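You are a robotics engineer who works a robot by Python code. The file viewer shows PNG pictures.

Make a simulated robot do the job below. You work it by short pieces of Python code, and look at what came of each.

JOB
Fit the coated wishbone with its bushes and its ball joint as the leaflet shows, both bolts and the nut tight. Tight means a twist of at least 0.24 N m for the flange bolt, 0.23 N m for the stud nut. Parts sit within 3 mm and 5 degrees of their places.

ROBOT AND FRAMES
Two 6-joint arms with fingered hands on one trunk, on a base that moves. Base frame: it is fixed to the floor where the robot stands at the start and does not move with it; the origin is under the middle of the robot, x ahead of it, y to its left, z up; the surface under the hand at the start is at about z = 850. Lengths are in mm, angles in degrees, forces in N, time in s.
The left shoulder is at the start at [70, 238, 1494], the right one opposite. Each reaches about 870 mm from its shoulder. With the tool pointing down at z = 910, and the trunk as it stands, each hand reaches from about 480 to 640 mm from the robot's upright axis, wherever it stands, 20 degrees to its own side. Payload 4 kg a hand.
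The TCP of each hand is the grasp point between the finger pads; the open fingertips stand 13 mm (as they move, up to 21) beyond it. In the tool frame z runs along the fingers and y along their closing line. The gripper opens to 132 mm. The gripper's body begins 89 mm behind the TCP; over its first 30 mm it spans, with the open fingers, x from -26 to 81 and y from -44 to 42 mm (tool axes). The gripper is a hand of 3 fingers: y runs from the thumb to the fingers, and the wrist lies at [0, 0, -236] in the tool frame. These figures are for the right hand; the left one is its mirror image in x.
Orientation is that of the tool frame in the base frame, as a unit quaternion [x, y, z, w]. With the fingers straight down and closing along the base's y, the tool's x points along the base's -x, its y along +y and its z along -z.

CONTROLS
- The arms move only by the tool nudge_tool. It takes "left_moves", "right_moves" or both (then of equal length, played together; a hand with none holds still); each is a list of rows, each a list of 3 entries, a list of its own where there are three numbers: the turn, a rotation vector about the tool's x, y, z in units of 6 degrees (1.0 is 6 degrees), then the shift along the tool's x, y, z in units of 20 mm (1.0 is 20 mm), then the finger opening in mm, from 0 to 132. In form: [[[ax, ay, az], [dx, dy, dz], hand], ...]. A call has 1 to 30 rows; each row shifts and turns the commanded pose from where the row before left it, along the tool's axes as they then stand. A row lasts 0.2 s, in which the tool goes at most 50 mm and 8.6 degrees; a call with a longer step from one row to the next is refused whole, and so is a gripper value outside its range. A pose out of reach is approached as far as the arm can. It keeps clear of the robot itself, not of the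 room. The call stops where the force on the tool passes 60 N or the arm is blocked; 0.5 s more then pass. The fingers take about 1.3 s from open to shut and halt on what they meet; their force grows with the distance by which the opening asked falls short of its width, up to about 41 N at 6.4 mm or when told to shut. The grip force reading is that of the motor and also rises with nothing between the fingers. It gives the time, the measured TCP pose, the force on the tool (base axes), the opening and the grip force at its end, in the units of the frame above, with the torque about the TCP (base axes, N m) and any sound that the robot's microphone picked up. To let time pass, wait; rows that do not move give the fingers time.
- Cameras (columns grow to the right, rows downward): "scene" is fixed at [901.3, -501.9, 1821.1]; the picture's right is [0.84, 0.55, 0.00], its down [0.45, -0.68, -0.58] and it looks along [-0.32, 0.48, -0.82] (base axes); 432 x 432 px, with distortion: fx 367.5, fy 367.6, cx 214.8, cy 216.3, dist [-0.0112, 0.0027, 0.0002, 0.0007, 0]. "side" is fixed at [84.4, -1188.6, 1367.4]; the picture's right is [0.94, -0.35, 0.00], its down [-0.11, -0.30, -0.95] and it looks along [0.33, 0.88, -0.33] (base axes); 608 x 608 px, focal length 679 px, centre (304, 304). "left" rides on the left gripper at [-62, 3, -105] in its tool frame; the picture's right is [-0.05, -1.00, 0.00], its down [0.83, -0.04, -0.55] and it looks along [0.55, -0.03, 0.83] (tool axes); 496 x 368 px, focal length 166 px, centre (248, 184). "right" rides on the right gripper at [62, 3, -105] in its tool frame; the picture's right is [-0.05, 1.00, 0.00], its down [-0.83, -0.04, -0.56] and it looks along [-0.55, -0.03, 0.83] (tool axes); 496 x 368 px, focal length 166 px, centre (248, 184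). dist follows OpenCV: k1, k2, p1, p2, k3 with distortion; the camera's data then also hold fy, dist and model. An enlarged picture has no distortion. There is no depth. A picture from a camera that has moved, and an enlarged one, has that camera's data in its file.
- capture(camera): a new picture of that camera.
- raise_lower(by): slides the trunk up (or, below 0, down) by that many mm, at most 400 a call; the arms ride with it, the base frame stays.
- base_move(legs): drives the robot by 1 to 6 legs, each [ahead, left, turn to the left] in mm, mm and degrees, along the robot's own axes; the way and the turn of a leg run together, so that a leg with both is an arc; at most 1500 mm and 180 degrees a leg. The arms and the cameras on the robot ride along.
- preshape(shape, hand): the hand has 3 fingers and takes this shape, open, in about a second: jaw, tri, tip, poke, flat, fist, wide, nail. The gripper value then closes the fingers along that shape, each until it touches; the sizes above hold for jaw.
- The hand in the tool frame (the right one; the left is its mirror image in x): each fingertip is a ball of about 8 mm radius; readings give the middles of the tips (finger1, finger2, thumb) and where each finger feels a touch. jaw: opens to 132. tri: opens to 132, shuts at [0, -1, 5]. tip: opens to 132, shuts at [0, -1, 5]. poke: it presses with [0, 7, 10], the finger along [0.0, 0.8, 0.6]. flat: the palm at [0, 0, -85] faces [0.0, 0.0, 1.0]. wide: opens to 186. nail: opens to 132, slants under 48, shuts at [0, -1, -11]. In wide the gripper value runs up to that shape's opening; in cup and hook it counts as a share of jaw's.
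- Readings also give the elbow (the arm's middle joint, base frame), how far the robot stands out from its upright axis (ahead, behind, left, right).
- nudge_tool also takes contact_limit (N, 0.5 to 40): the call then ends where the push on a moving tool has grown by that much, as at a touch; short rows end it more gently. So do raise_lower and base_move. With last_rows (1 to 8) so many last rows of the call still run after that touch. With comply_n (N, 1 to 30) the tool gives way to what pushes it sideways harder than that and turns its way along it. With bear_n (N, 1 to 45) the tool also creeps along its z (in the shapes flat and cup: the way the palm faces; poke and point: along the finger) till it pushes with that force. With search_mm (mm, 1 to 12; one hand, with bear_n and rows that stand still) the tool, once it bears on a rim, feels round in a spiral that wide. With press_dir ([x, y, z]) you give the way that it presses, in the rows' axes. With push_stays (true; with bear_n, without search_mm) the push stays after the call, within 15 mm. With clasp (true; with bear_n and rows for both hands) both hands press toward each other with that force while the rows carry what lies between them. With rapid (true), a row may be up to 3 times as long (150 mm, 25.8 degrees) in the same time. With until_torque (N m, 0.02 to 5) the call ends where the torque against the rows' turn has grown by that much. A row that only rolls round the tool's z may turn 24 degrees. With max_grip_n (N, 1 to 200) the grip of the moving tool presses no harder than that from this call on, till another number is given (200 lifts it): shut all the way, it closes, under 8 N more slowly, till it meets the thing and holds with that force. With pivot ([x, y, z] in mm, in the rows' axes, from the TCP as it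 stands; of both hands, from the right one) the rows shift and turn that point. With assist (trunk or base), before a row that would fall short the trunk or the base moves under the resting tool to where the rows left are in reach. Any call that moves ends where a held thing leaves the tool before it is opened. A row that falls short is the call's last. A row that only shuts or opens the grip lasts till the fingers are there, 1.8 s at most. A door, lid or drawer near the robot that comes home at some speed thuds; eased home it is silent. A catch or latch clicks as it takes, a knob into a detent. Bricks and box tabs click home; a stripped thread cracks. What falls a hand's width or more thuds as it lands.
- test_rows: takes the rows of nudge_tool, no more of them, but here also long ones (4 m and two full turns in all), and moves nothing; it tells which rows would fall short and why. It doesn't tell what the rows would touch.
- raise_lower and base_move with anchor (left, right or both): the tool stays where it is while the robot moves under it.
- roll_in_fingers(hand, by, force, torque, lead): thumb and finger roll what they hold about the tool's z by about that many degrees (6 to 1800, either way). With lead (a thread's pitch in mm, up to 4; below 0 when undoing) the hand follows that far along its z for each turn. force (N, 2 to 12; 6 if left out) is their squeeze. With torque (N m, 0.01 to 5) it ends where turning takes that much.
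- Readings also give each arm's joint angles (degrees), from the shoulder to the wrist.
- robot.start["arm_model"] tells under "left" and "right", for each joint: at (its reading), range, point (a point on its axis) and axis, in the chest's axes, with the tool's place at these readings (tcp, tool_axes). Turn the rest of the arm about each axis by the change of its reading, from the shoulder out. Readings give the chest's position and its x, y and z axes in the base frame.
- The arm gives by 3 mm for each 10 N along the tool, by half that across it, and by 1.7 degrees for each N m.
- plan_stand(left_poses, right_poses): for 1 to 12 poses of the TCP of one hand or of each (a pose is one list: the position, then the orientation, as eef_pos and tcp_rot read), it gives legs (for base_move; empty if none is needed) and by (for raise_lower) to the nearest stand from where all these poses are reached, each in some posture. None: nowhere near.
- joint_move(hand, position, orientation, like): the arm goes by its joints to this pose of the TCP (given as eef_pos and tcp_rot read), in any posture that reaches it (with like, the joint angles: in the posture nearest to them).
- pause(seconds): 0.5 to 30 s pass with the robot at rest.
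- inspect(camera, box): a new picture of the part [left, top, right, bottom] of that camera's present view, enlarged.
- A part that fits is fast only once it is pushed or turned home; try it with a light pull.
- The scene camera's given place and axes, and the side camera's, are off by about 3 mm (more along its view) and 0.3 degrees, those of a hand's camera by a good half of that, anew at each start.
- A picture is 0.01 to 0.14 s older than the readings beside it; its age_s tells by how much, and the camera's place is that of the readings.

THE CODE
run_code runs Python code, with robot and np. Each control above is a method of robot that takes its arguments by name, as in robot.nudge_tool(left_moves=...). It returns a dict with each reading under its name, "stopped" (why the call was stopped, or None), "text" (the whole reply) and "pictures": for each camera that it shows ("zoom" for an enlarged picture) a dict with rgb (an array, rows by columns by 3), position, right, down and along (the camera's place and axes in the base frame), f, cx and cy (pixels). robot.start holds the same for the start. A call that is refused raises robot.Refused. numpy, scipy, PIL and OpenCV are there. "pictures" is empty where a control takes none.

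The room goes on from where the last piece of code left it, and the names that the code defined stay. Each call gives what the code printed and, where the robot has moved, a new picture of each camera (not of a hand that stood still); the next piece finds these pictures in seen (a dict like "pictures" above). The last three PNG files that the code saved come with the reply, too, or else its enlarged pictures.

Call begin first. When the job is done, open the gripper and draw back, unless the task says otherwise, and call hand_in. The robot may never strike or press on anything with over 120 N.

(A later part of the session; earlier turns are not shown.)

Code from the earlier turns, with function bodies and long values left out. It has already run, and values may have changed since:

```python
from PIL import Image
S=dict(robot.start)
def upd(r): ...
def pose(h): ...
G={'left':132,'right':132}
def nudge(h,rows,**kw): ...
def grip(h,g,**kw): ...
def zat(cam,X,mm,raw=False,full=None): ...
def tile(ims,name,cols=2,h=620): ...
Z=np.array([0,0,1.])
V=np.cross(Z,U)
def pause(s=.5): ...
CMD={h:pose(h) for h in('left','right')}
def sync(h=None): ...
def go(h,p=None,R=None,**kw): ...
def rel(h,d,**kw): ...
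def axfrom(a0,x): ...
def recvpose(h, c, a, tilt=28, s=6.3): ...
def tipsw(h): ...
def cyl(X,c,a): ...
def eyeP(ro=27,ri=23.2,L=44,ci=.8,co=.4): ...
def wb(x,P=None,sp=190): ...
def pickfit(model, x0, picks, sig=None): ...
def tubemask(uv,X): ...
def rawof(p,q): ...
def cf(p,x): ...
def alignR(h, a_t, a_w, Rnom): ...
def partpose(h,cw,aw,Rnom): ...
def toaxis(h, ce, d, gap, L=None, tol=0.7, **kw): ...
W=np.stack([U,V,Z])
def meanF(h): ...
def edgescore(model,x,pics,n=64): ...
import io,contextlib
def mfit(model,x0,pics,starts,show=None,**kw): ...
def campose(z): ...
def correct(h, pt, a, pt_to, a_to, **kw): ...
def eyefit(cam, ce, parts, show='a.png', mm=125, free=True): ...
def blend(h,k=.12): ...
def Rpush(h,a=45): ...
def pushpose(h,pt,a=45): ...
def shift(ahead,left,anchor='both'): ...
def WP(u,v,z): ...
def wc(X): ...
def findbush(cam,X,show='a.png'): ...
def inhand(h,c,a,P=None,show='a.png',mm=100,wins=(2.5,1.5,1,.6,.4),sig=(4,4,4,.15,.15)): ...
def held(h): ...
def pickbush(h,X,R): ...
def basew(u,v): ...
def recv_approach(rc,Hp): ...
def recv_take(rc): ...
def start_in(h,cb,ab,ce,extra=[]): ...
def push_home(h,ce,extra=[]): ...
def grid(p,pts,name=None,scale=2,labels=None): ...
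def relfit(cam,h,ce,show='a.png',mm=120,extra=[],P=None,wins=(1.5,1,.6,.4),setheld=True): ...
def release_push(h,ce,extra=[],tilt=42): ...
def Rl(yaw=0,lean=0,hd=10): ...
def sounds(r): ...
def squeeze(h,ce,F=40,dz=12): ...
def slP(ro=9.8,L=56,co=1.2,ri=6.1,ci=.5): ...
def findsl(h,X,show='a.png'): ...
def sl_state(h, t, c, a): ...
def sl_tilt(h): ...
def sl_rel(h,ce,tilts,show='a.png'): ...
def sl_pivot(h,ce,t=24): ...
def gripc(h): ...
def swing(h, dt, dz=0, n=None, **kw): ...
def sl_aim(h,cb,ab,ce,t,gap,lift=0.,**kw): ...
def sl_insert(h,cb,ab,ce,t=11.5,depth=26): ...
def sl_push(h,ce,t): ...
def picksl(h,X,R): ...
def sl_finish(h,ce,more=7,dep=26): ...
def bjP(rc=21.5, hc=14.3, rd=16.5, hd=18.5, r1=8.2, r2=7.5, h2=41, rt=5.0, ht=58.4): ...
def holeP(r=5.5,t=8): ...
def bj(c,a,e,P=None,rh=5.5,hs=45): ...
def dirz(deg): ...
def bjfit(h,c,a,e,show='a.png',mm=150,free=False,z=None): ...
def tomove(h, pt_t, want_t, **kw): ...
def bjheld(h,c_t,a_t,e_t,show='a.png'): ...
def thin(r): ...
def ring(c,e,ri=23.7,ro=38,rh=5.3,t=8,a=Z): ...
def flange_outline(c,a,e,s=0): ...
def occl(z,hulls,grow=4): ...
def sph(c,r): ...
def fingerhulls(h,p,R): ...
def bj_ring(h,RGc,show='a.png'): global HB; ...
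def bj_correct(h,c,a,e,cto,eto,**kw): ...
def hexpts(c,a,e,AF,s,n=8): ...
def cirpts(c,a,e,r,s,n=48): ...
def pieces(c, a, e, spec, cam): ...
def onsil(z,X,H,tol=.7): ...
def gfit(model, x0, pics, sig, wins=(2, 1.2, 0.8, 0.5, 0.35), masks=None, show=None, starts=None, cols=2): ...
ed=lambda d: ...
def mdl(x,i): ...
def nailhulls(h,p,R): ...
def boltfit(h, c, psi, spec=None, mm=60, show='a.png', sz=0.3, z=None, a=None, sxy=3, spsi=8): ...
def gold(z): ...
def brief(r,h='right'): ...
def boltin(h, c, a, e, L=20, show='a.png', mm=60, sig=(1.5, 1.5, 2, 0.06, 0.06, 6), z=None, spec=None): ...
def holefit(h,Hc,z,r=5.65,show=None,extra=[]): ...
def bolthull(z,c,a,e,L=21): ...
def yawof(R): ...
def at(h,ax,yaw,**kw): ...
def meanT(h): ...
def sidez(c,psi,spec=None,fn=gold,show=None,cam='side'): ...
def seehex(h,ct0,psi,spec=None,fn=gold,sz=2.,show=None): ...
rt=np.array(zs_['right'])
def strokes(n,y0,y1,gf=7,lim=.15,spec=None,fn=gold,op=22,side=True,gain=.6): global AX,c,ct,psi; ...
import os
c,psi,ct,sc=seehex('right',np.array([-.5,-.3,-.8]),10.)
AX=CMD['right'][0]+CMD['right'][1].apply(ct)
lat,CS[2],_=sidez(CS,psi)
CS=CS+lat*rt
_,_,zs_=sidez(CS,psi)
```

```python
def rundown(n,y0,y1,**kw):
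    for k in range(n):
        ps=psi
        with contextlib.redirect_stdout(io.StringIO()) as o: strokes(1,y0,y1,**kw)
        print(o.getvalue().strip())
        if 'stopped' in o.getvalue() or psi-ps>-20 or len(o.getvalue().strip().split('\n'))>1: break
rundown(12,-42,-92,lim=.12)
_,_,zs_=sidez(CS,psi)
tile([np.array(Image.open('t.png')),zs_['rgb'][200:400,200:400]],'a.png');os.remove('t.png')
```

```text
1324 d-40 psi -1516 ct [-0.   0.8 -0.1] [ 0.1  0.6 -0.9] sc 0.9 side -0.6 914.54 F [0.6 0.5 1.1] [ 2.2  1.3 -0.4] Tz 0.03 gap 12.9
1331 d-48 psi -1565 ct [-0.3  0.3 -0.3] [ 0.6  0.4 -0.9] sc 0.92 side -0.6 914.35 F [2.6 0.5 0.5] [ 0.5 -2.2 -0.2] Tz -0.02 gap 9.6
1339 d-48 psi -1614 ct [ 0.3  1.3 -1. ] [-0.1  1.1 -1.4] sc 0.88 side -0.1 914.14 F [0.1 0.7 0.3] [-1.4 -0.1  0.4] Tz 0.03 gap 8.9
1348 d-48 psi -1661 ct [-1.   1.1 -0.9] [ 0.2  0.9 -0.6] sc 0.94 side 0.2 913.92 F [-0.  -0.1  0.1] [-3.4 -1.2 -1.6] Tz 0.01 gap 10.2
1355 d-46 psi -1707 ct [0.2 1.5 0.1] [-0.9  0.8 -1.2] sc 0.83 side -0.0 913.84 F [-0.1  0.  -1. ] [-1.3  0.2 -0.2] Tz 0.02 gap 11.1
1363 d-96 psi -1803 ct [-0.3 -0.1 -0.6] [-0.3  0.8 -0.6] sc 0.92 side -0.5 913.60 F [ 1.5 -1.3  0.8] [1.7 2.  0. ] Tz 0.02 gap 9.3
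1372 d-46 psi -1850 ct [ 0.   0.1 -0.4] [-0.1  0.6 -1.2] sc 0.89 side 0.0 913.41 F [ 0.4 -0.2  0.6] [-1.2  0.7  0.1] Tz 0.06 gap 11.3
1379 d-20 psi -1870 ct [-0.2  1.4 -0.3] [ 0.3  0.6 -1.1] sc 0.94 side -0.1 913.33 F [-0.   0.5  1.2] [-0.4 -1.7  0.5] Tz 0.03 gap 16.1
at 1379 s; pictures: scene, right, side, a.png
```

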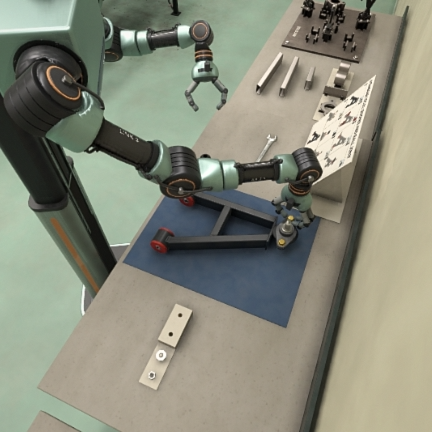

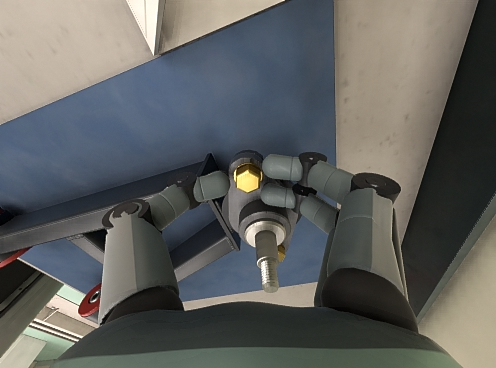

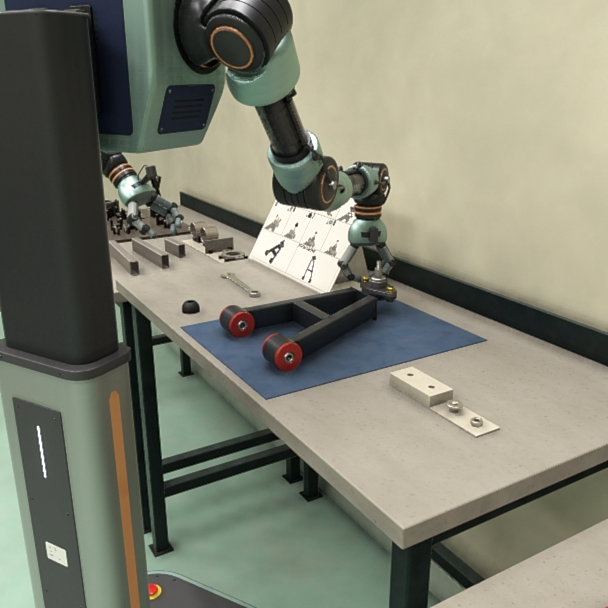

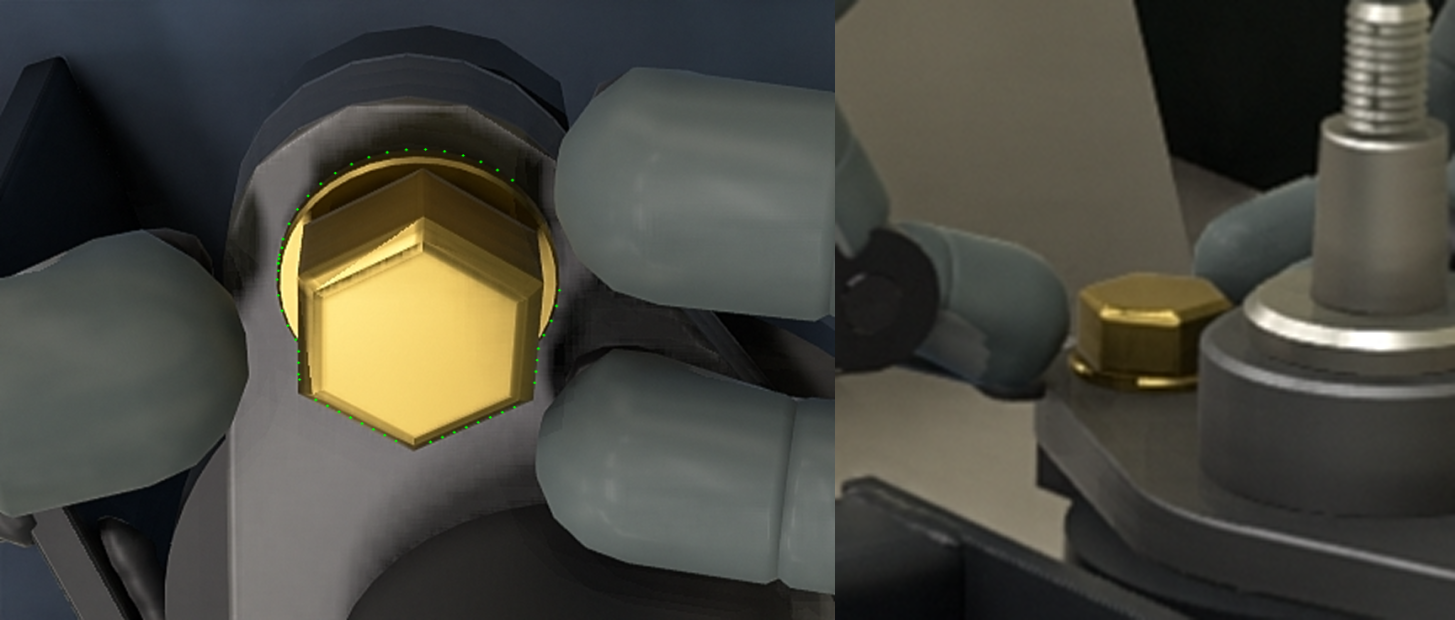

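```python
print(meanF('right'));brief(S);print(S['right_ft_torque'],G['right'])
tile([zat('right',c-V*15,110)['rgb'],zat('scene',c,60)['rgb']],'a.png')
```

```text
[0.16 0.3  0.48]
right_mean force: [0.11, 0.32, 0.48] | right_finger_gap: 19.1 | right_grip_force: 0.0 | right_fingertips: [[12.1, 17.7, -10.9], [-11.1, 17.1, -10.9], [-0.3, -20.5, -11.9]] | right_touch: [-, [-11.6, 16.5, -3.1], -]
[-0.03, 0.0, -0.01] 22.0
at 1379 s; pictures: scene, side, a.png
```

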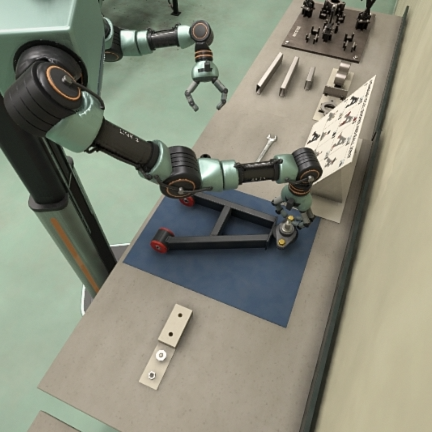

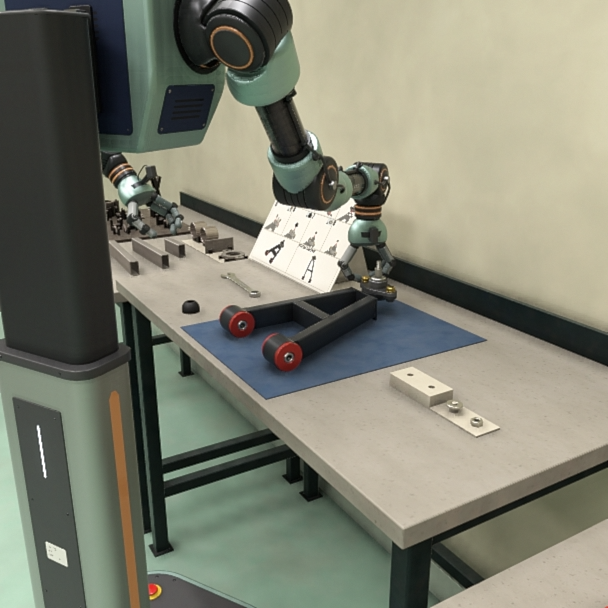

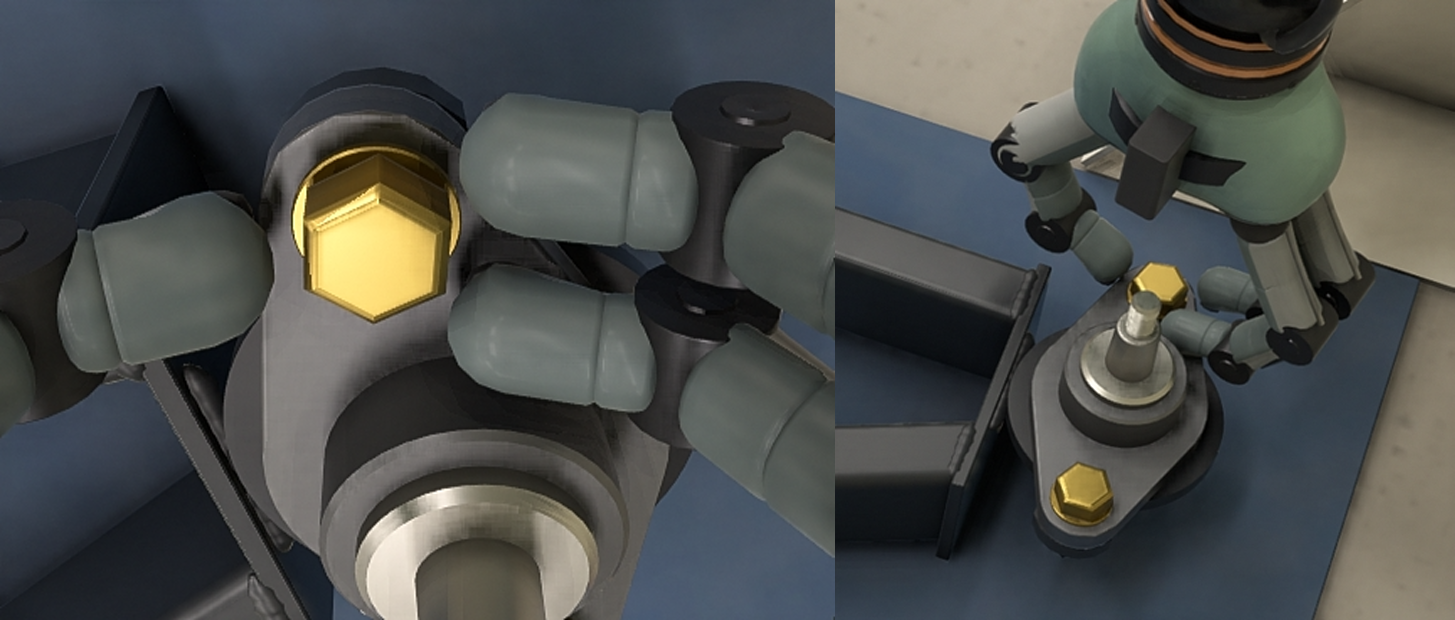

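```python
OFF=np.array([.2,1.,.6])
at('right',AX,-92,g=26,hold=2);pause();brief(S)
rundown(8,-42,-92,lim=.12)
_,_,zs_=sidez(CS,psi)
tile([np.array(Image.open('t.png')),zs_['rgb'][200:400,200:400]],'a.png');os.remove('t.png')
```

```text
right_mean force: [-0.54, -0.05, 0.58] | right_finger_gap: 26.4 | right_grip_force: 0.1 | right_fingertips: [[12.0, 21.2, -10.1], [-12.4, 20.7, -11.4], [-0.3, -23.6, -11.8]]
1387 d-49 psi -1918 ct [-0.   1.5  0.5] [0.1 0.1 0.4] sc 0.94 side 0.0 913.11 F [1.9 1.2 0.3] [-0.4  0.3 -0.1] Tz -0.01 gap 11.4
1394 d-42 psi -1960 ct [-0.8  0.3  0.2] [-0.1  0.3  1. ] sc 0.9 side 0.2 912.99 F [2.5 0.1 1.7] [ 0.3 -3.   0.7] Tz 0.1 gap 9.4
1402 d-70 psi -2029 ct [0.8 0.4 1.2] [-1.6  0.7  1.4] sc 0.93 side 0.0 912.94 F [1.2 1.8 0.9] [2.9 4.2 1. ] Tz 0.11 gap 10.5
1409 d-61 psi -2090 ct [0.1 1.2 0.4] [-0.5  0.4  1. ] sc 0.93 side 0.1 912.96 F [1.3 0.3 0.2] [0.2 1.  1.1] Tz 0.07 gap 13.0
1416 d-61 psi -2150 ct [0.2 0.8 0.7] [-0.3  0.9  0.9] sc 0.95 side 0.0 912.95 F [ 1.4  1.  -0.1] [2.2 3.1 0.4] Tz 0.09 gap 10.1
1423 d-61 psi -2211 ct [-0.6  1.2  0.7] [-0.2  0.5  0.2] sc 0.93 side 0.1 912.92 F [0.4 0.9 0.1] [1.1 2.2 0.7] Tz 0.15 gap 11.5
1431 d-61 psi -2272 ct [-0.7  0.3  0.7] [0.3 0.1 0.3] sc 0.94 side 0.0 912.93 F [1.7 1.3 0.1] [1.3 2.7 1.9] Tz 0.12 gap 10.8
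1437 d-61 psi -2332 ct [0.2 0.8 0.4] [-0.3  0.   0.9] sc 0.94 side 0.1 912.93 F [ 1.4 -0.9  0.1] [-0.6  1.2 -0.1] Tz 0.06 gap 11.9
at 1437 s; pictures: scene, side, a.png
```

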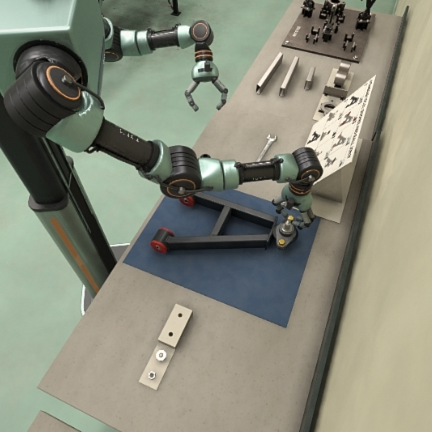

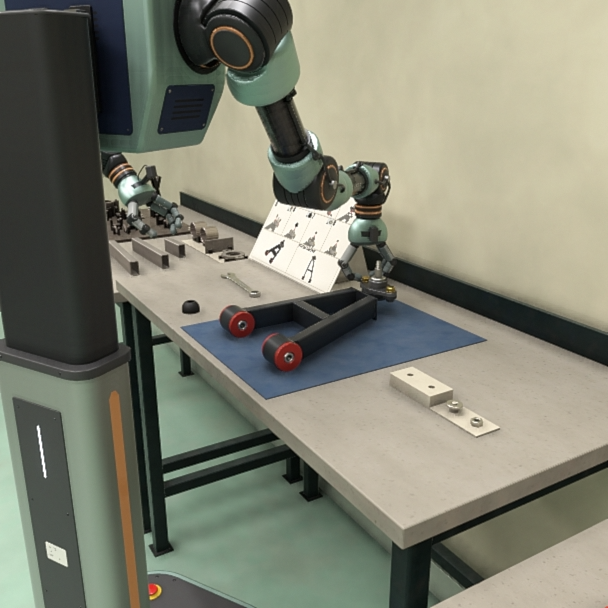

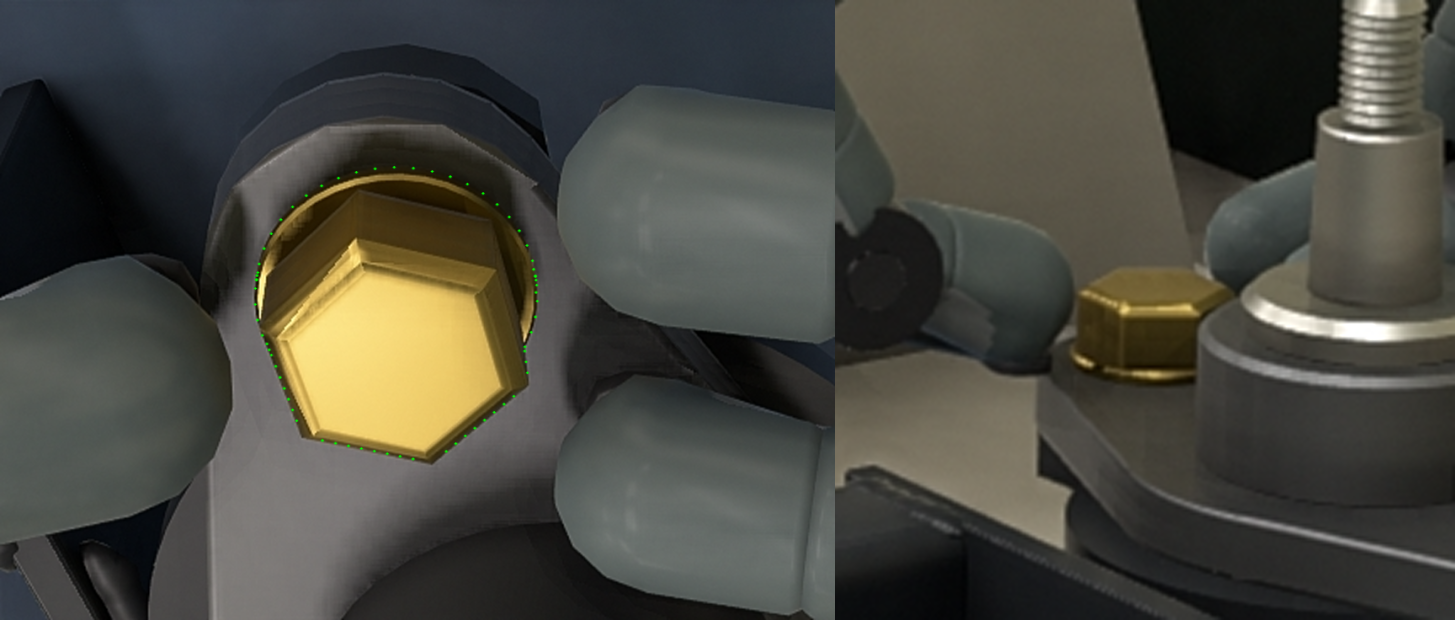

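```python
def avgFT(n=5,h='right'):
    T=[];F=[]
    for i in range(n):
        r=pause(.5);T.append(S[h+'_ft_torque']);F.append(S[h+'_mean force'])
        if r.get('heard'): print('HEARD',r['heard'])
    return W@np.mean(F,0),np.mean(T,0)
def centre(y0,spec=None,fn=gold,op=22,n=2):
    global AX,c,psi,ct
    at('right',AX,y0,g=op,astep=8.4,hold=2)
    for k in range(n):
        c,psi,ct,sc=seehex('right',OFF,psi,spec=spec,fn=fn);d=CMD['right'][1].apply(ct-OFF)
        if np.linalg.norm(d)<.6 or float(sc)<.55: break
        AX=AX+.6*d;at('right',AX,y0,g=op,hold=2)
    print('centred',ct.round(1),'flat',round(psi%60,1),sc)
def tighten(y0,y1,gf,goal,dy=4,spec=None,fn=gold,op=22):
    global AX,c,psi,ct
    centre(y0,spec,fn,op);ps0=psi
    F0,T0=avgFT(8);print('zero',F0.round(1),T0.round(3))
    grip('right',0,max_grip_n=gf);F,T=avgFT(3);print('shut',(F-F0).round(1),(T-T0).round(3),S['right_finger_gap'],S['right_grip_force'],S.get('right_touch'))
    y=y0;best=0
    while y>y1+.1:
        y=max(y1,y-dy);r=at('right',AX,y,astep=2,hold=1,until_torque=.2);t1=S['right_ft_torque'][2]-T0[2]
        if r.get('heard'): print('HEARD',r['heard'])
        F,T=avgFT(4);tz=T[2]-T0[2];best=max(best,tz)
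        print(f"yaw {y} ({yawof(pose('right')[1]):.1f}) Tz {t1:.2f} {tz:.3f} F {(F-F0).round(1)} gap {S['right_finger_gap']} gf {S['right_grip_force']}",S.get('right_touch'),r['stopped'] or '')
        if tz>=goal or np.abs(F-F0).max()>12 or S['right_finger_gap']<5: break
    grip('right',op);pause()
    c,psi,ct,sc=seehex('right',OFF,psi-10,spec=spec,fn=fn,show='a.png');print('best',round(best,3),'turned (mod 60)',round((ps0-psi+5)%60-5,1),sc);return best
tighten(-42,-92,22,.32)
```

```text
centred [-0.4  0.8  0.6] flat 8.2 0.88
zero [ 0.  -0.2 -0. ] [ 0.   -0.   -0.01]
shut [2.1 0.9 1.4] [ 0.05 -0.    0.04] 8.8 22.2 [[6.9, 7.4, -4.8], [-6.5, 5.0, -3.7], [1.0, -10.5, -8.8]]
yaw -46 (-48.5) Tz 0.12 0.095 F [2.7 1.8 0.3] gap 8.8 gf 21.8 [[7.2, 6.2, -4.0], [-6.9, 5.0, -3.7], [1.0, -10.7, -7.4]] 
yaw -50 (-52.6) Tz 0.10 0.092 F [-0.5  1.   0.3] gap 8.8 gf 21.9 [[7.4, 5.6, -4.6], [-7.3, 5.3, -3.7], [1.0, -10.3, -8.0]] 
yaw -54 (-56.9) Tz 0.12 0.090 F [1.2 3.8 0.1] gap 8.8 gf 22.4 [[7.1, 6.3, -4.5], [-6.9, 4.7, -4.0], [0.3, -9.6, -9.1]] 
yaw -58 (-60.8) Tz 0.10 0.122 F [0.7 3.2 1.4] gap 8.9 gf 21.8 [[6.6, 6.3, -5.0], [-6.7, 4.5, -4.6], [-0.4, -9.6, -8.6]] 
yaw -62 (-64.6) Tz 0.09 0.072 F [1.1 3.2 1.9] gap 8.9 gf 22.1 [[6.8, 4.7, -4.3], [-6.9, 5.5, -4.3], [-1.7, -10.4, -9.2]] 
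yaw -66 (-68.8) Tz 0.07 0.035 F [1.3 3.5 1.6] gap 8.1 gf 22.0 [[6.8, 3.9, -5.2], [-6.5, 5.6, -3.7], [-0.9, -10.0, -9.1]] 
yaw -70 (-72.7) Tz 0.05 0.065 F [2.9 4.3 1.2] gap 7.8 gf 21.8 [[6.9, 4.1, -5.3], [-7.0, 6.5, -3.9], [-1.8, -10.7, -8.1]] 
yaw -74 (-76.5) Tz 0.07 0.095 F [2.8 4.2 1. ] gap 7.8 gf 21.5 [[6.8, 2.5, -5.7], [-7.5, 7.2, -3.6], [-1.5, -9.7, -7.4]] 
yaw -78 (-80.8) Tz 0.13 0.098 F [2.7 4.2 1.1] gap 7.7 gf 21.9 [[7.4, 3.4, -5.6], [-7.4, 7.1, -4.7], [-3.1, -10.1, -8.1]] 
yaw -82 (-84.6) Tz 0.10 0.112 F [2.8 4.2 1.2] gap 7.3 gf 22.1 [[7.5, 1.4, -5.9], [-7.6, 6.9, -3.9], [-1.6, -8.9, -7.9]] 
yaw -86 (-88.9) Tz 0.07 0.060 F [0.3 4.7 1. ] gap 7.2 gf 21.8 [[7.2, 1.9, -6.1], [-7.5, 6.7, -4.0], [-1.6, -8.9, -8.7]] 
yaw -90 (-92.4) Tz 0.16 0.130 F [0.7 4.8 0.2] gap 7.0 gf 21.7 [[7.3, 1.8, -5.8], [-7.3, 6.9, -4.3], [0.1, -9.4, -10.3]] 
yaw -92 (-94.5) Tz 0.13 0.135 F [1.2 4.7 0.2] gap 7.0 gf 22.2 [[7.6, 2.5, -6.6], [-6.6, 6.5, -4.7], [0.9, -9.2, -9.6]] 
best 0.135 turned (mod 60) 10.8 0.96
at 1487 s; pictures: scene, side, a.png
```

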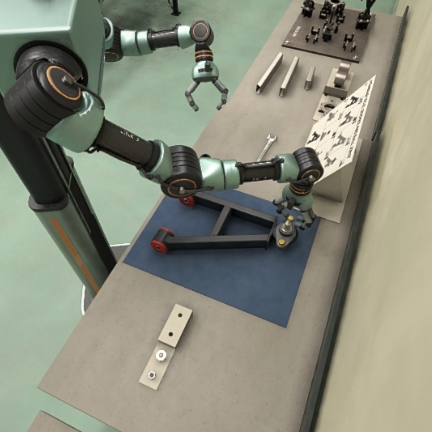

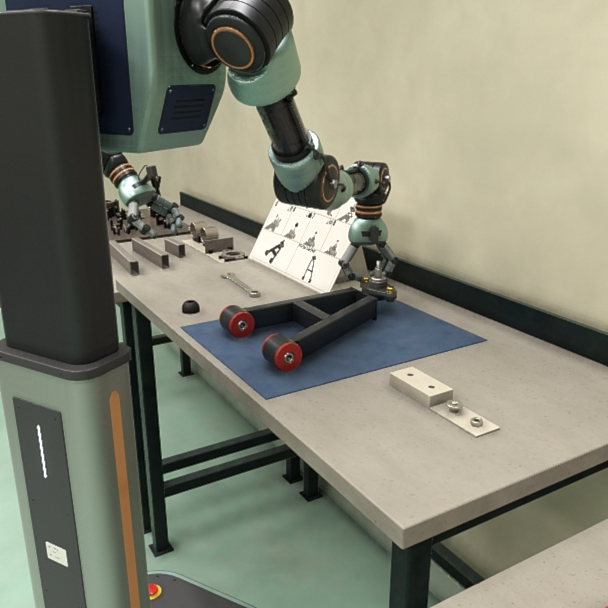

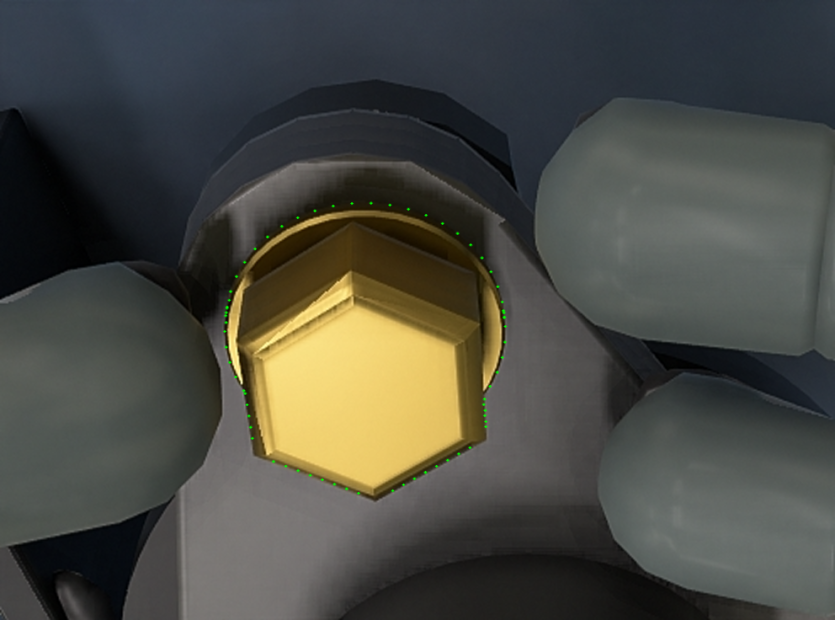

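```python
at('right',AX,-80,g=26,astep=8.4,hold=1)
rel('right',Z*80,step=15,quiet=True,free=False)
upd(robot.preshape(shape='tip',hand='right'));G['right']=132
grip('right',22);pause();print(S['right_fingertips'])
OFF=np.array([.2,1.,40.])
at('right',AX,-80,g=22,step=15,hold=1)
OFF=np.array([.2,1.,21.])
centre(-40,n=3)
print(S['right_fingertips'])
tile([zat('right',c-V*15,110)['rgb'],zat('side',c,60)['rgb']],'a.png')
```

```text
[[11.9, 18.8, 5.7], [-12.0, 18.8, 4.2], [-0.7, -20.2, 4.2]]
centred [ 0.4  0.7 21.5] flat 57.1 0.93
[[11.9, 18.8, 5.7], [-12.0, 18.8, 4.2], [-0.7, -20.2, 4.2]]
at 1496 s; pictures: scene, right, side, a.png
```

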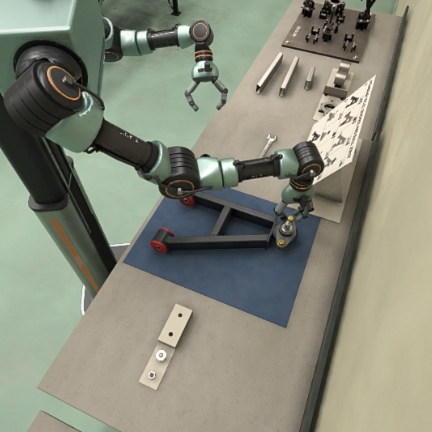

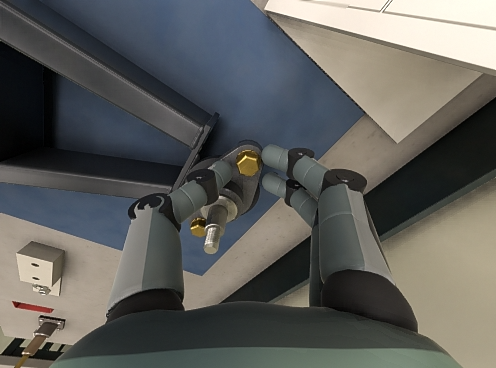

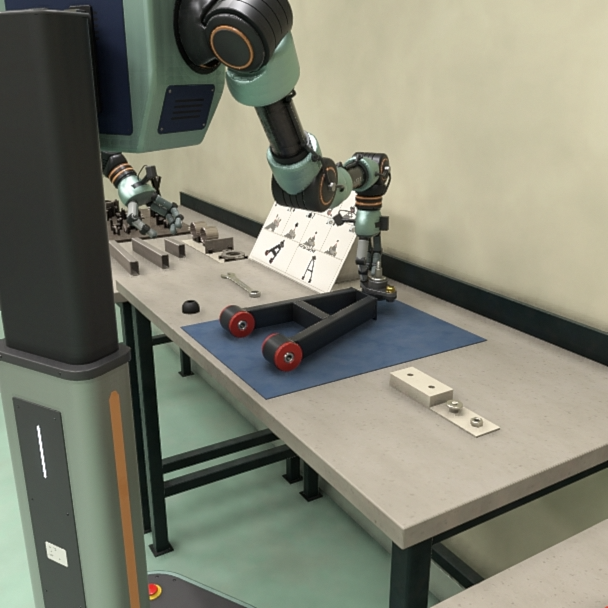

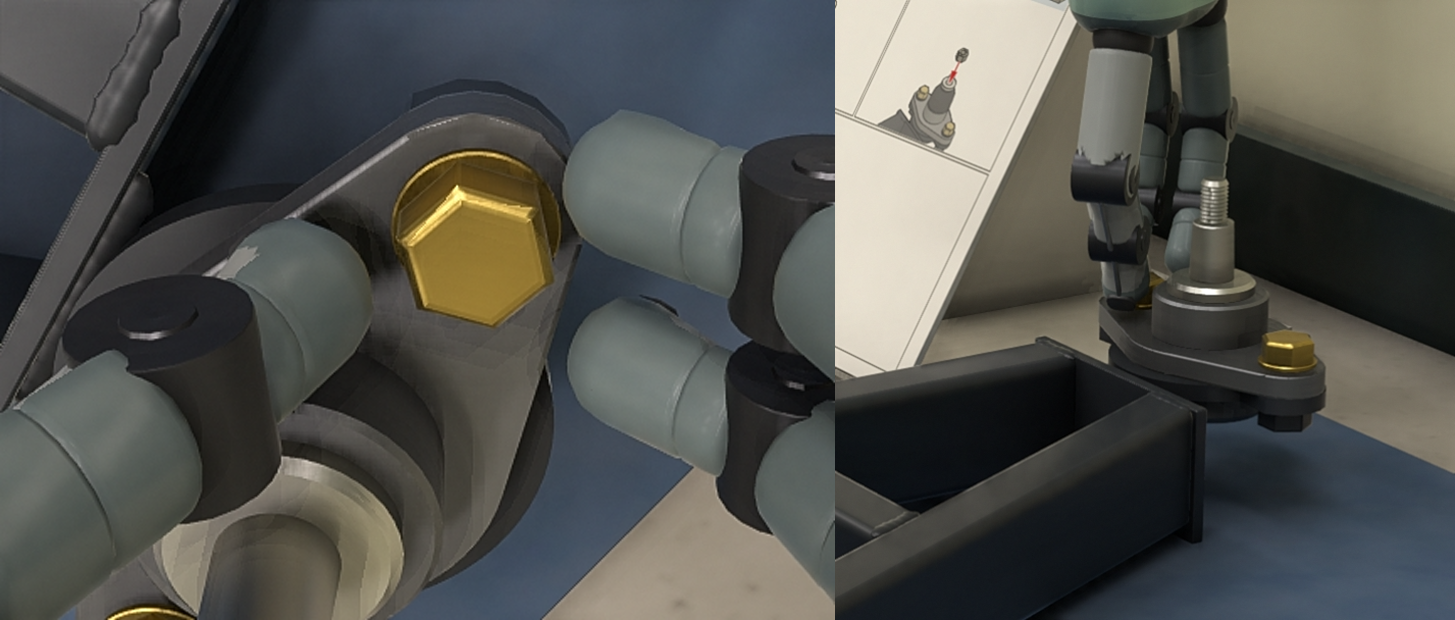

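```python
F0,T0=avgFT(4)
r=rel('right',-Z*10,step=1,contact_limit=2.5,free=False);print(meanF('right')-F0);brief(S)
c,psi,ct,sc=seehex('right',np.array([.2,1,14.5]),psi);print(ct,psi%60,sc)
r=grip('right',0,max_grip_n=8);print(meanF('right')-F0);brief(S)
tile([zat('right',c,70)['rgb'],zat('side',c,60)['rgb']],'a.png')
```

```text
right t 1499.7 p [744.3 149.9 925.7] z [ 0.01 -0.   -1.  ] y [0.68 0.73 0.  ] F [-0.1, -0.5, 0.4] T [0.0, 0.01, -0.01] gap 21.6 gf 0.0 stop stopped in row 6 (right hand): the force on the tool changed by as much as was asked; the commanded pose now lies on the row's line, as far along as the tool got
   err [-0.31 14.19 13.82] 2.84
[0.04 0.62 0.12]
right_mean force: [-0.12, 0.44, 0.23] | right_finger_gap: 21.6 | right_grip_force: 0.0 | right_fingertips: [[11.9, 18.8, 5.7], [-12.0, 18.8, 4.2], [-0.7, -20.2, 4.2]]
[ 1.2  -0.02 17.12] 57.11627564005903 0.9
[-0.17 -0.21  0.15]
right_mean force: [-0.18, -0.41, 0.26] | right_finger_gap: 7.9 | right_grip_force: 6.3 | right_fingertips: [[11.3, 12.5, 5.5], [-12.5, 7.4, 5.5], [0.3, -15.2, 3.9]] | right_touch: [[7.4, 8.0, 6.2], [-6.5, 4.1, 7.5], [0.2, -8.1, 5.2]]
at 1502 s; pictures: scene, right, side, a.png
```

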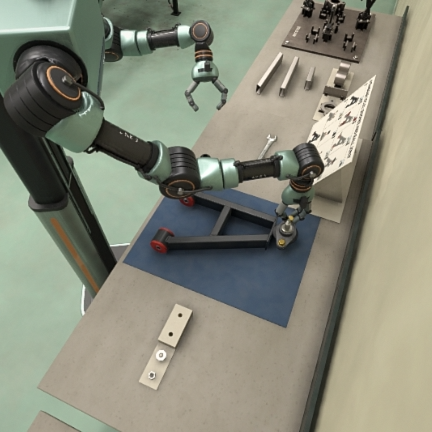

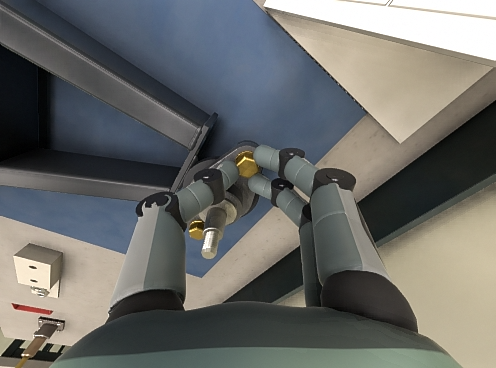

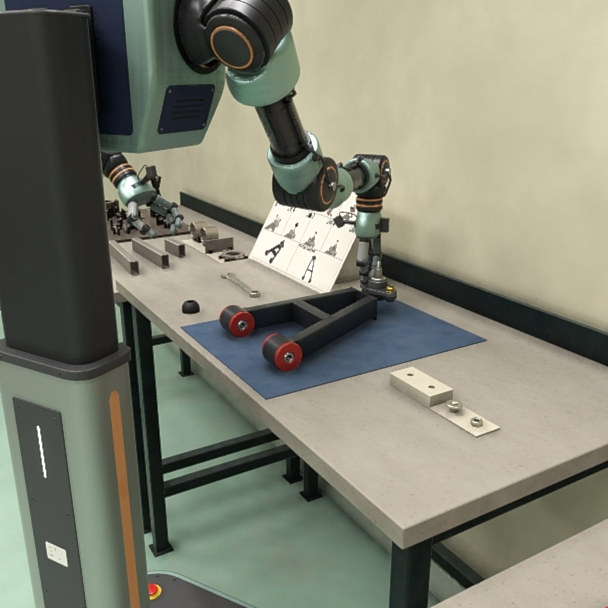

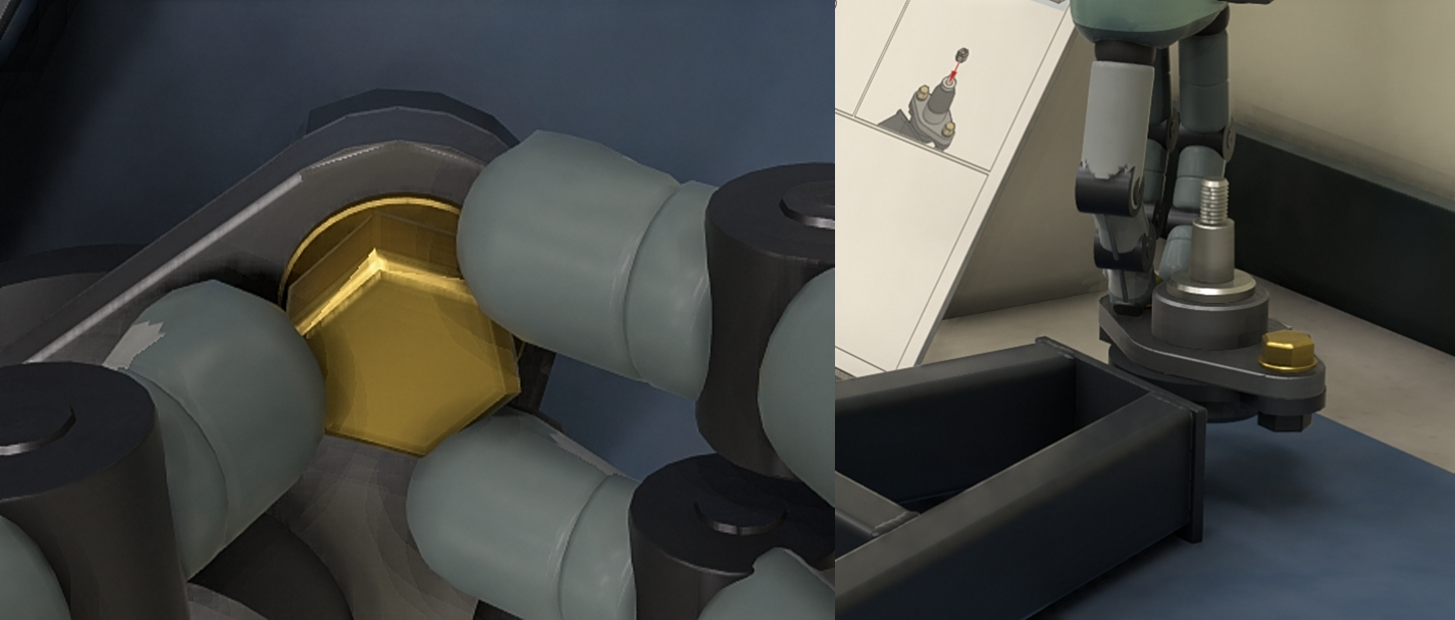

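```python
grip('right',20);sync('right')
R=CMD['right'][1];rel('right',R.apply([1.5,-.3,0]),free=False,quiet=True,hold=2)
r=nudge('right',[[[0,0,0],[0,0,0],20.]]*8,bear_n=4);brief(r);sync('right')
c,psi,ct,sc=seehex('right',np.array([.2,1,15.5]),psi);print(ct,psi%60,sc)
r=nudge('right',[[[0,0,0],[0,0,0],0.]]*4,max_grip_n=10);print(meanF('right')-F0);brief(S)
tile([zat('right',c,70)['rgb'],zat('side',c,60)['rgb']],'a.png')
```

```text
right_mean force: [-0.26, -0.56, 3.97] | right_finger_gap: 19.5 | right_grip_force: 0.1 | right_fingertips: [[11.2, 18.0, 4.5], [-12.3, 18.4, 4.7], [1.2, -19.3, 4.2]] | right_touch: [-, -, [0.3, -22.4, 14.9]] | right joints allow a turn about the tool's z of: [170.0, -160.0]
[-0.67 -0.02 17.13] 57.002555931934694 0.88
[-1.91 -1.2   4.08]
right_mean force: [-1.72, -1.69, 4.19] | right_finger_gap: 9.7 | right_grip_force: 10.2 | right_fingertips: [[12.4, 11.0, 5.0], [-12.2, 11.1, 5.7], [-0.2, -13.9, 4.5]] | right_touch: [[6.0, 9.4, 5.1], [-7.3, 7.6, 9.6], [0.5, -9.5, 7.3]]
at 1508 s; pictures: scene, side, a.png
```

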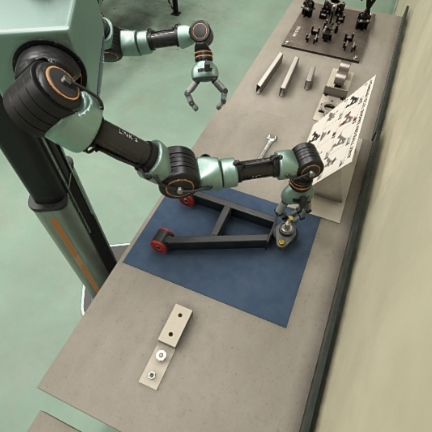

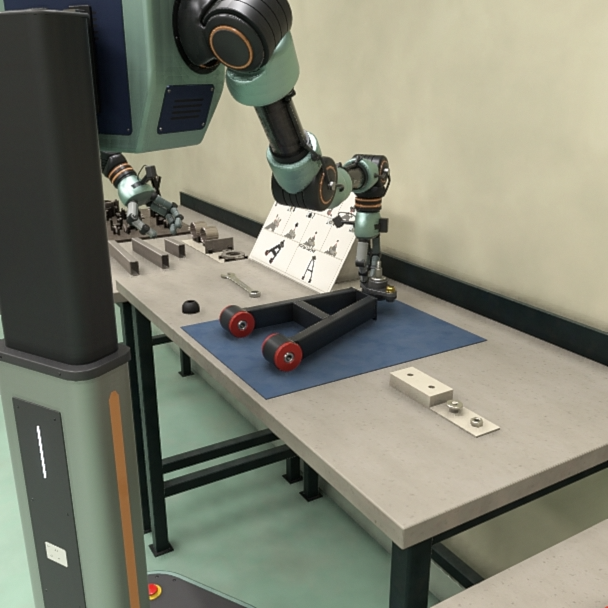

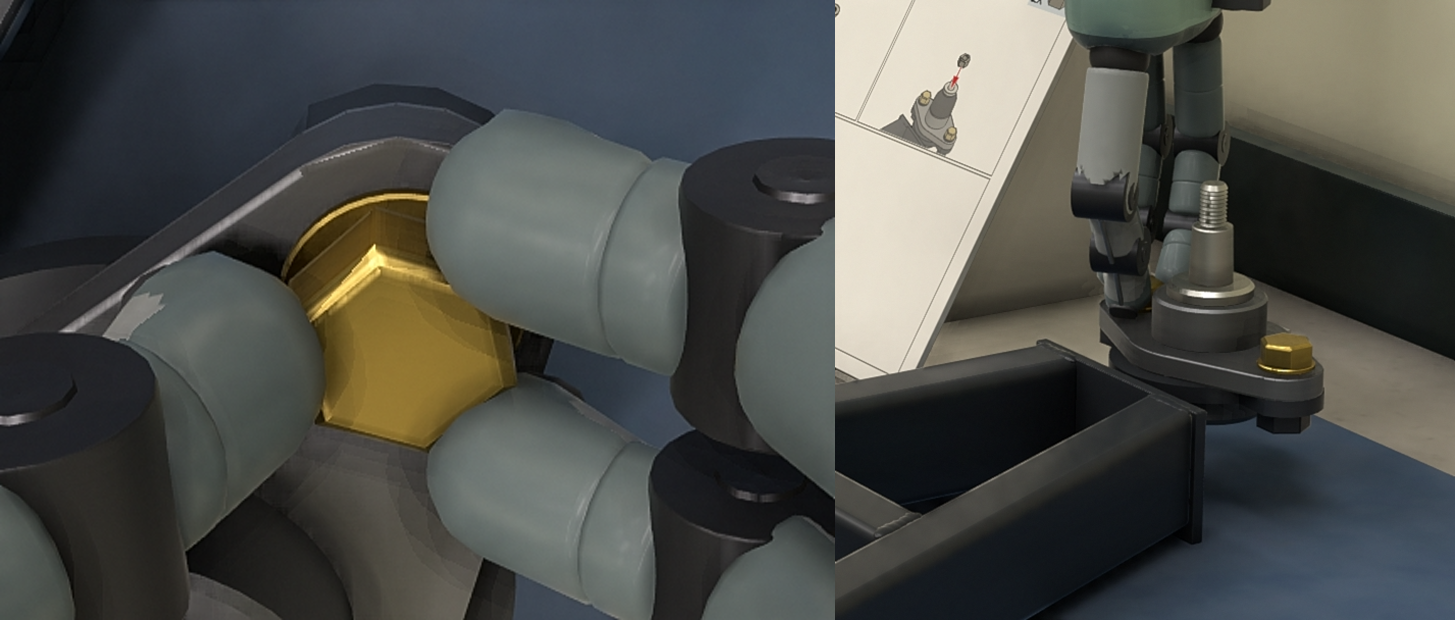

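```python
def turnsteps(n,goal,dy=4,gmin=4,Fmax=14):
    best=0
    for k in range(n):
        r=nudge('right',[[[0,0,dy/12],[0,0,0],0.]]*2+[[[0,0,0],[0,0,0],0.]],pivot=[.3,1.,0]);t1=S['right_ft_torque'][2]-T0[2]
        if r.get('heard'): print('HEARD',r['heard'])
        F,T=avgFT(3);tz=T[2]-T0[2];best=max(best,tz)
        print(f"yaw {yawof(pose('right')[1]):.1f} Tz {t1:.2f} {tz:.3f} F {(F-F0).round(1)} gap {S['right_finger_gap']} gf {S['right_grip_force']}",S.get('right_touch'),r['stopped'] or '')
        if tz>=goal or np.abs(F-F0).max()>Fmax or S['right_finger_gap']<gmin: break
    sync('right');return best
r=nudge('right',[[[0,0,0],[0,0,0],0.]]*4,max_grip_n=28);F,T=avgFT(3);print(F-F0,T-T0);brief(S)
if S['right_finger_gap']>5: turnsteps(10,.32)
tile([zat('right',c,70)['rgb'],zat('side',c,60)['rgb']],'a.png')
```

```text
[-2.68 -2.35  3.77] [ 0.03 -0.06  0.06]
right_mean force: [-2.56, -3.1, 3.84] | right_finger_gap: 9.0 | right_grip_force: 28.3 | right_fingertips: [[12.4, 10.2, 3.6], [-12.3, 10.2, 5.1], [0.0, -12.6, 4.2]] | right_touch: [[6.4, 9.4, 9.3], [-7.2, 8.3, 12.2], [1.4, -7.7, 4.9]]
yaw -46.2 Tz 0.18 0.187 F [-2.2 -0.8  1.1] gap 9.1 gf 28.0 [[6.4, 8.9, 8.6], [-7.7, 8.8, 11.9], [1.7, -8.3, 4.4]] 
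yaw -50.1 Tz 0.29 0.300 F [-2.8 -1.6  2.8] gap 9.1 gf 27.8 [[7.3, 7.1, 9.2], [-7.1, 8.6, 11.8], [2.0, -7.5, 4.8]] 
yaw -54.0 Tz 0.25 0.237 F [-3.2 -0.9  3.1] gap 8.7 gf 28.4 [[6.9, 8.9, 8.9], [-7.0, 8.1, 10.9], [1.3, -7.8, 5.4]] 
yaw -58.3 Tz 0.18 0.197 F [-2.8 -1.2  2.8] gap 8.7 gf 27.8 [[7.9, 7.3, 9.1], [-7.2, 9.1, 11.4], [1.0, -7.8, 5.3]] 
yaw -62.4 Tz 0.19 0.237 F [-2.9 -1.3  2.7] gap 8.7 gf 27.7 [[6.6, 8.4, 8.5], [-6.8, 8.2, 11.2], [1.2, -7.9, 4.7]] 
yaw -66.2 Tz 0.22 0.193 F [-1.6 -0.9  4.1] gap 9.0 gf 28.0 [[6.5, 8.5, 8.6], [-7.0, 9.0, 10.4], [0.9, -7.3, 4.8]] 
yaw -70.4 Tz 0.18 0.190 F [-1.1 -0.2  4.4] gap 9.1 gf 28.0 [[7.0, 6.9, 7.5], [-7.2, 8.7, 11.4], [0.4, -7.7, 6.1]] 
yaw -74.9 Tz 0.07 0.033 F [ 0.2 -0.4  9.8] gap 7.8 gf 28.0 [[6.5, 5.2, 12.1], [-7.2, 6.0, 11.4], [-0.2, -9.0, 11.2]] 
yaw -78.4 Tz 0.16 0.113 F [ 0.5 -0.1 10.4] gap 7.8 gf 27.4 [[7.6, 5.1, 12.8], [-7.0, 5.0, 9.9], [-1.7, -10.1, 11.0]] 
yaw -82.5 Tz 0.17 0.130 F [ 0.7 -0.1 10.4] gap 7.8 gf 28.3 [[6.4, 4.8, 11.9], [-7.1, 5.7, 10.8], [-1.3, -8.9, 11.8]]
at 1533 s; pictures: scene, right, side, a.png
```

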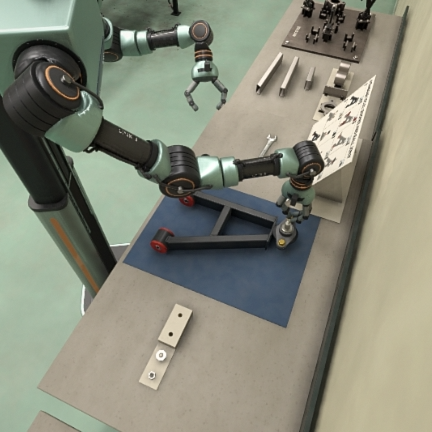

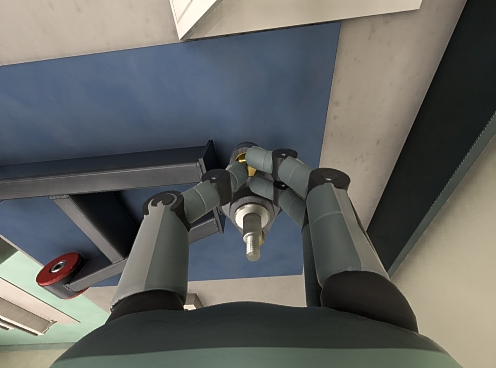

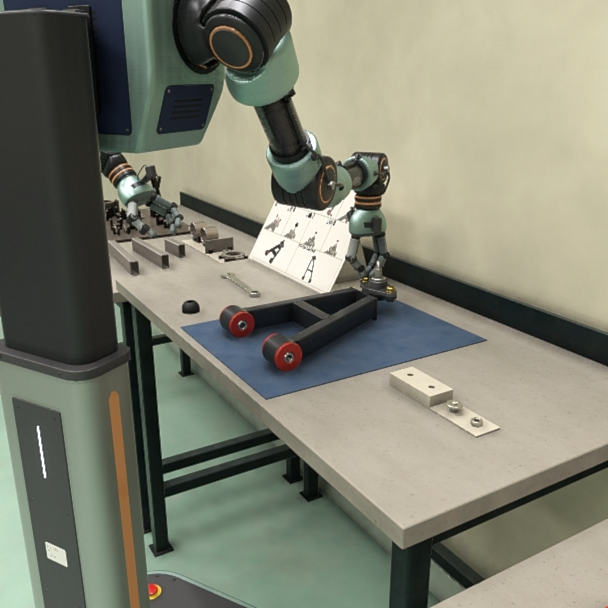

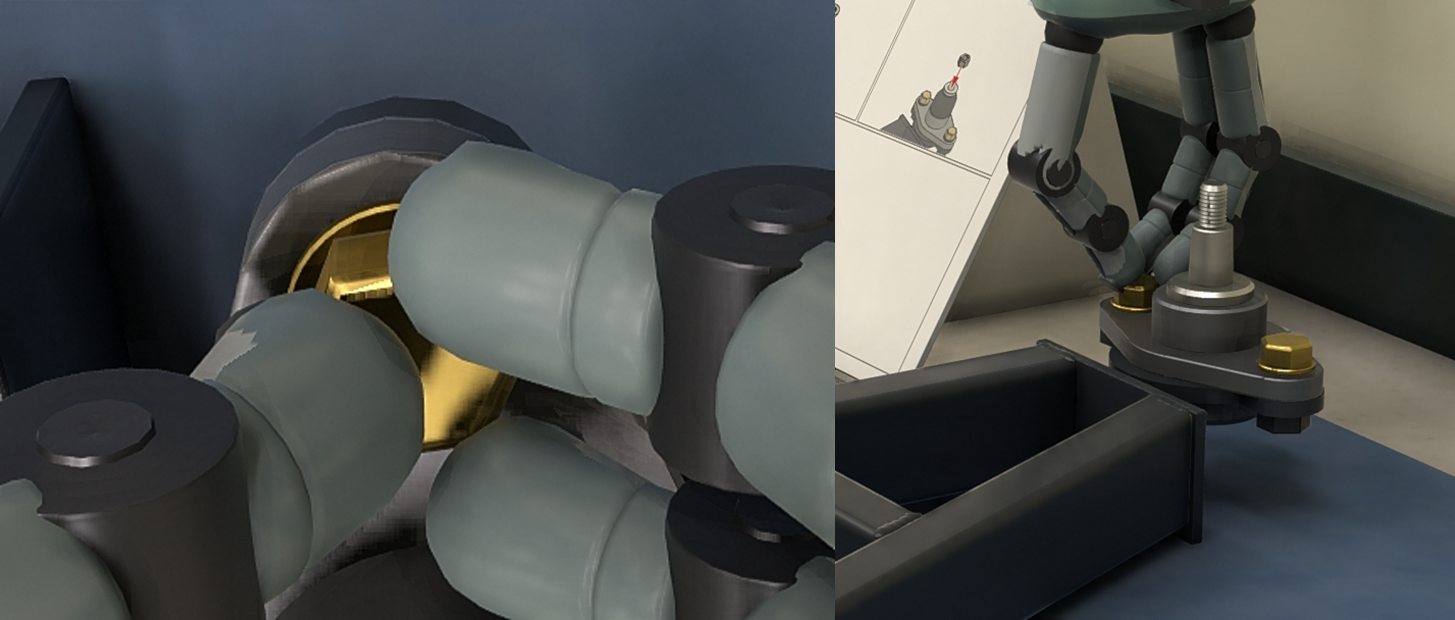

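```python
rel('right',Z*2.5,free=False,quiet=True);grip('right',24);rel('right',Z*5,free=False,quiet=True,hold=2)
ps0=psi;c,psi,ct,sc=seehex('right',np.array([0,.5,24.]),psi-10,show='a.png');print(ct,psi%60,'turned',(ps0-psi+5)%60-5,sc,c)
print(sidez(CS,psi)[:2])
```

```text
[-0.55  0.62 23.08] 45.186464557849376 turned 11.816091374085318 0.96 [743.98 148.48 908.89]
(np.float64(-0.4521267868271446), np.float64(912.8965536922125))
at 1537 s; pictures: scene, right, side, a.png
```

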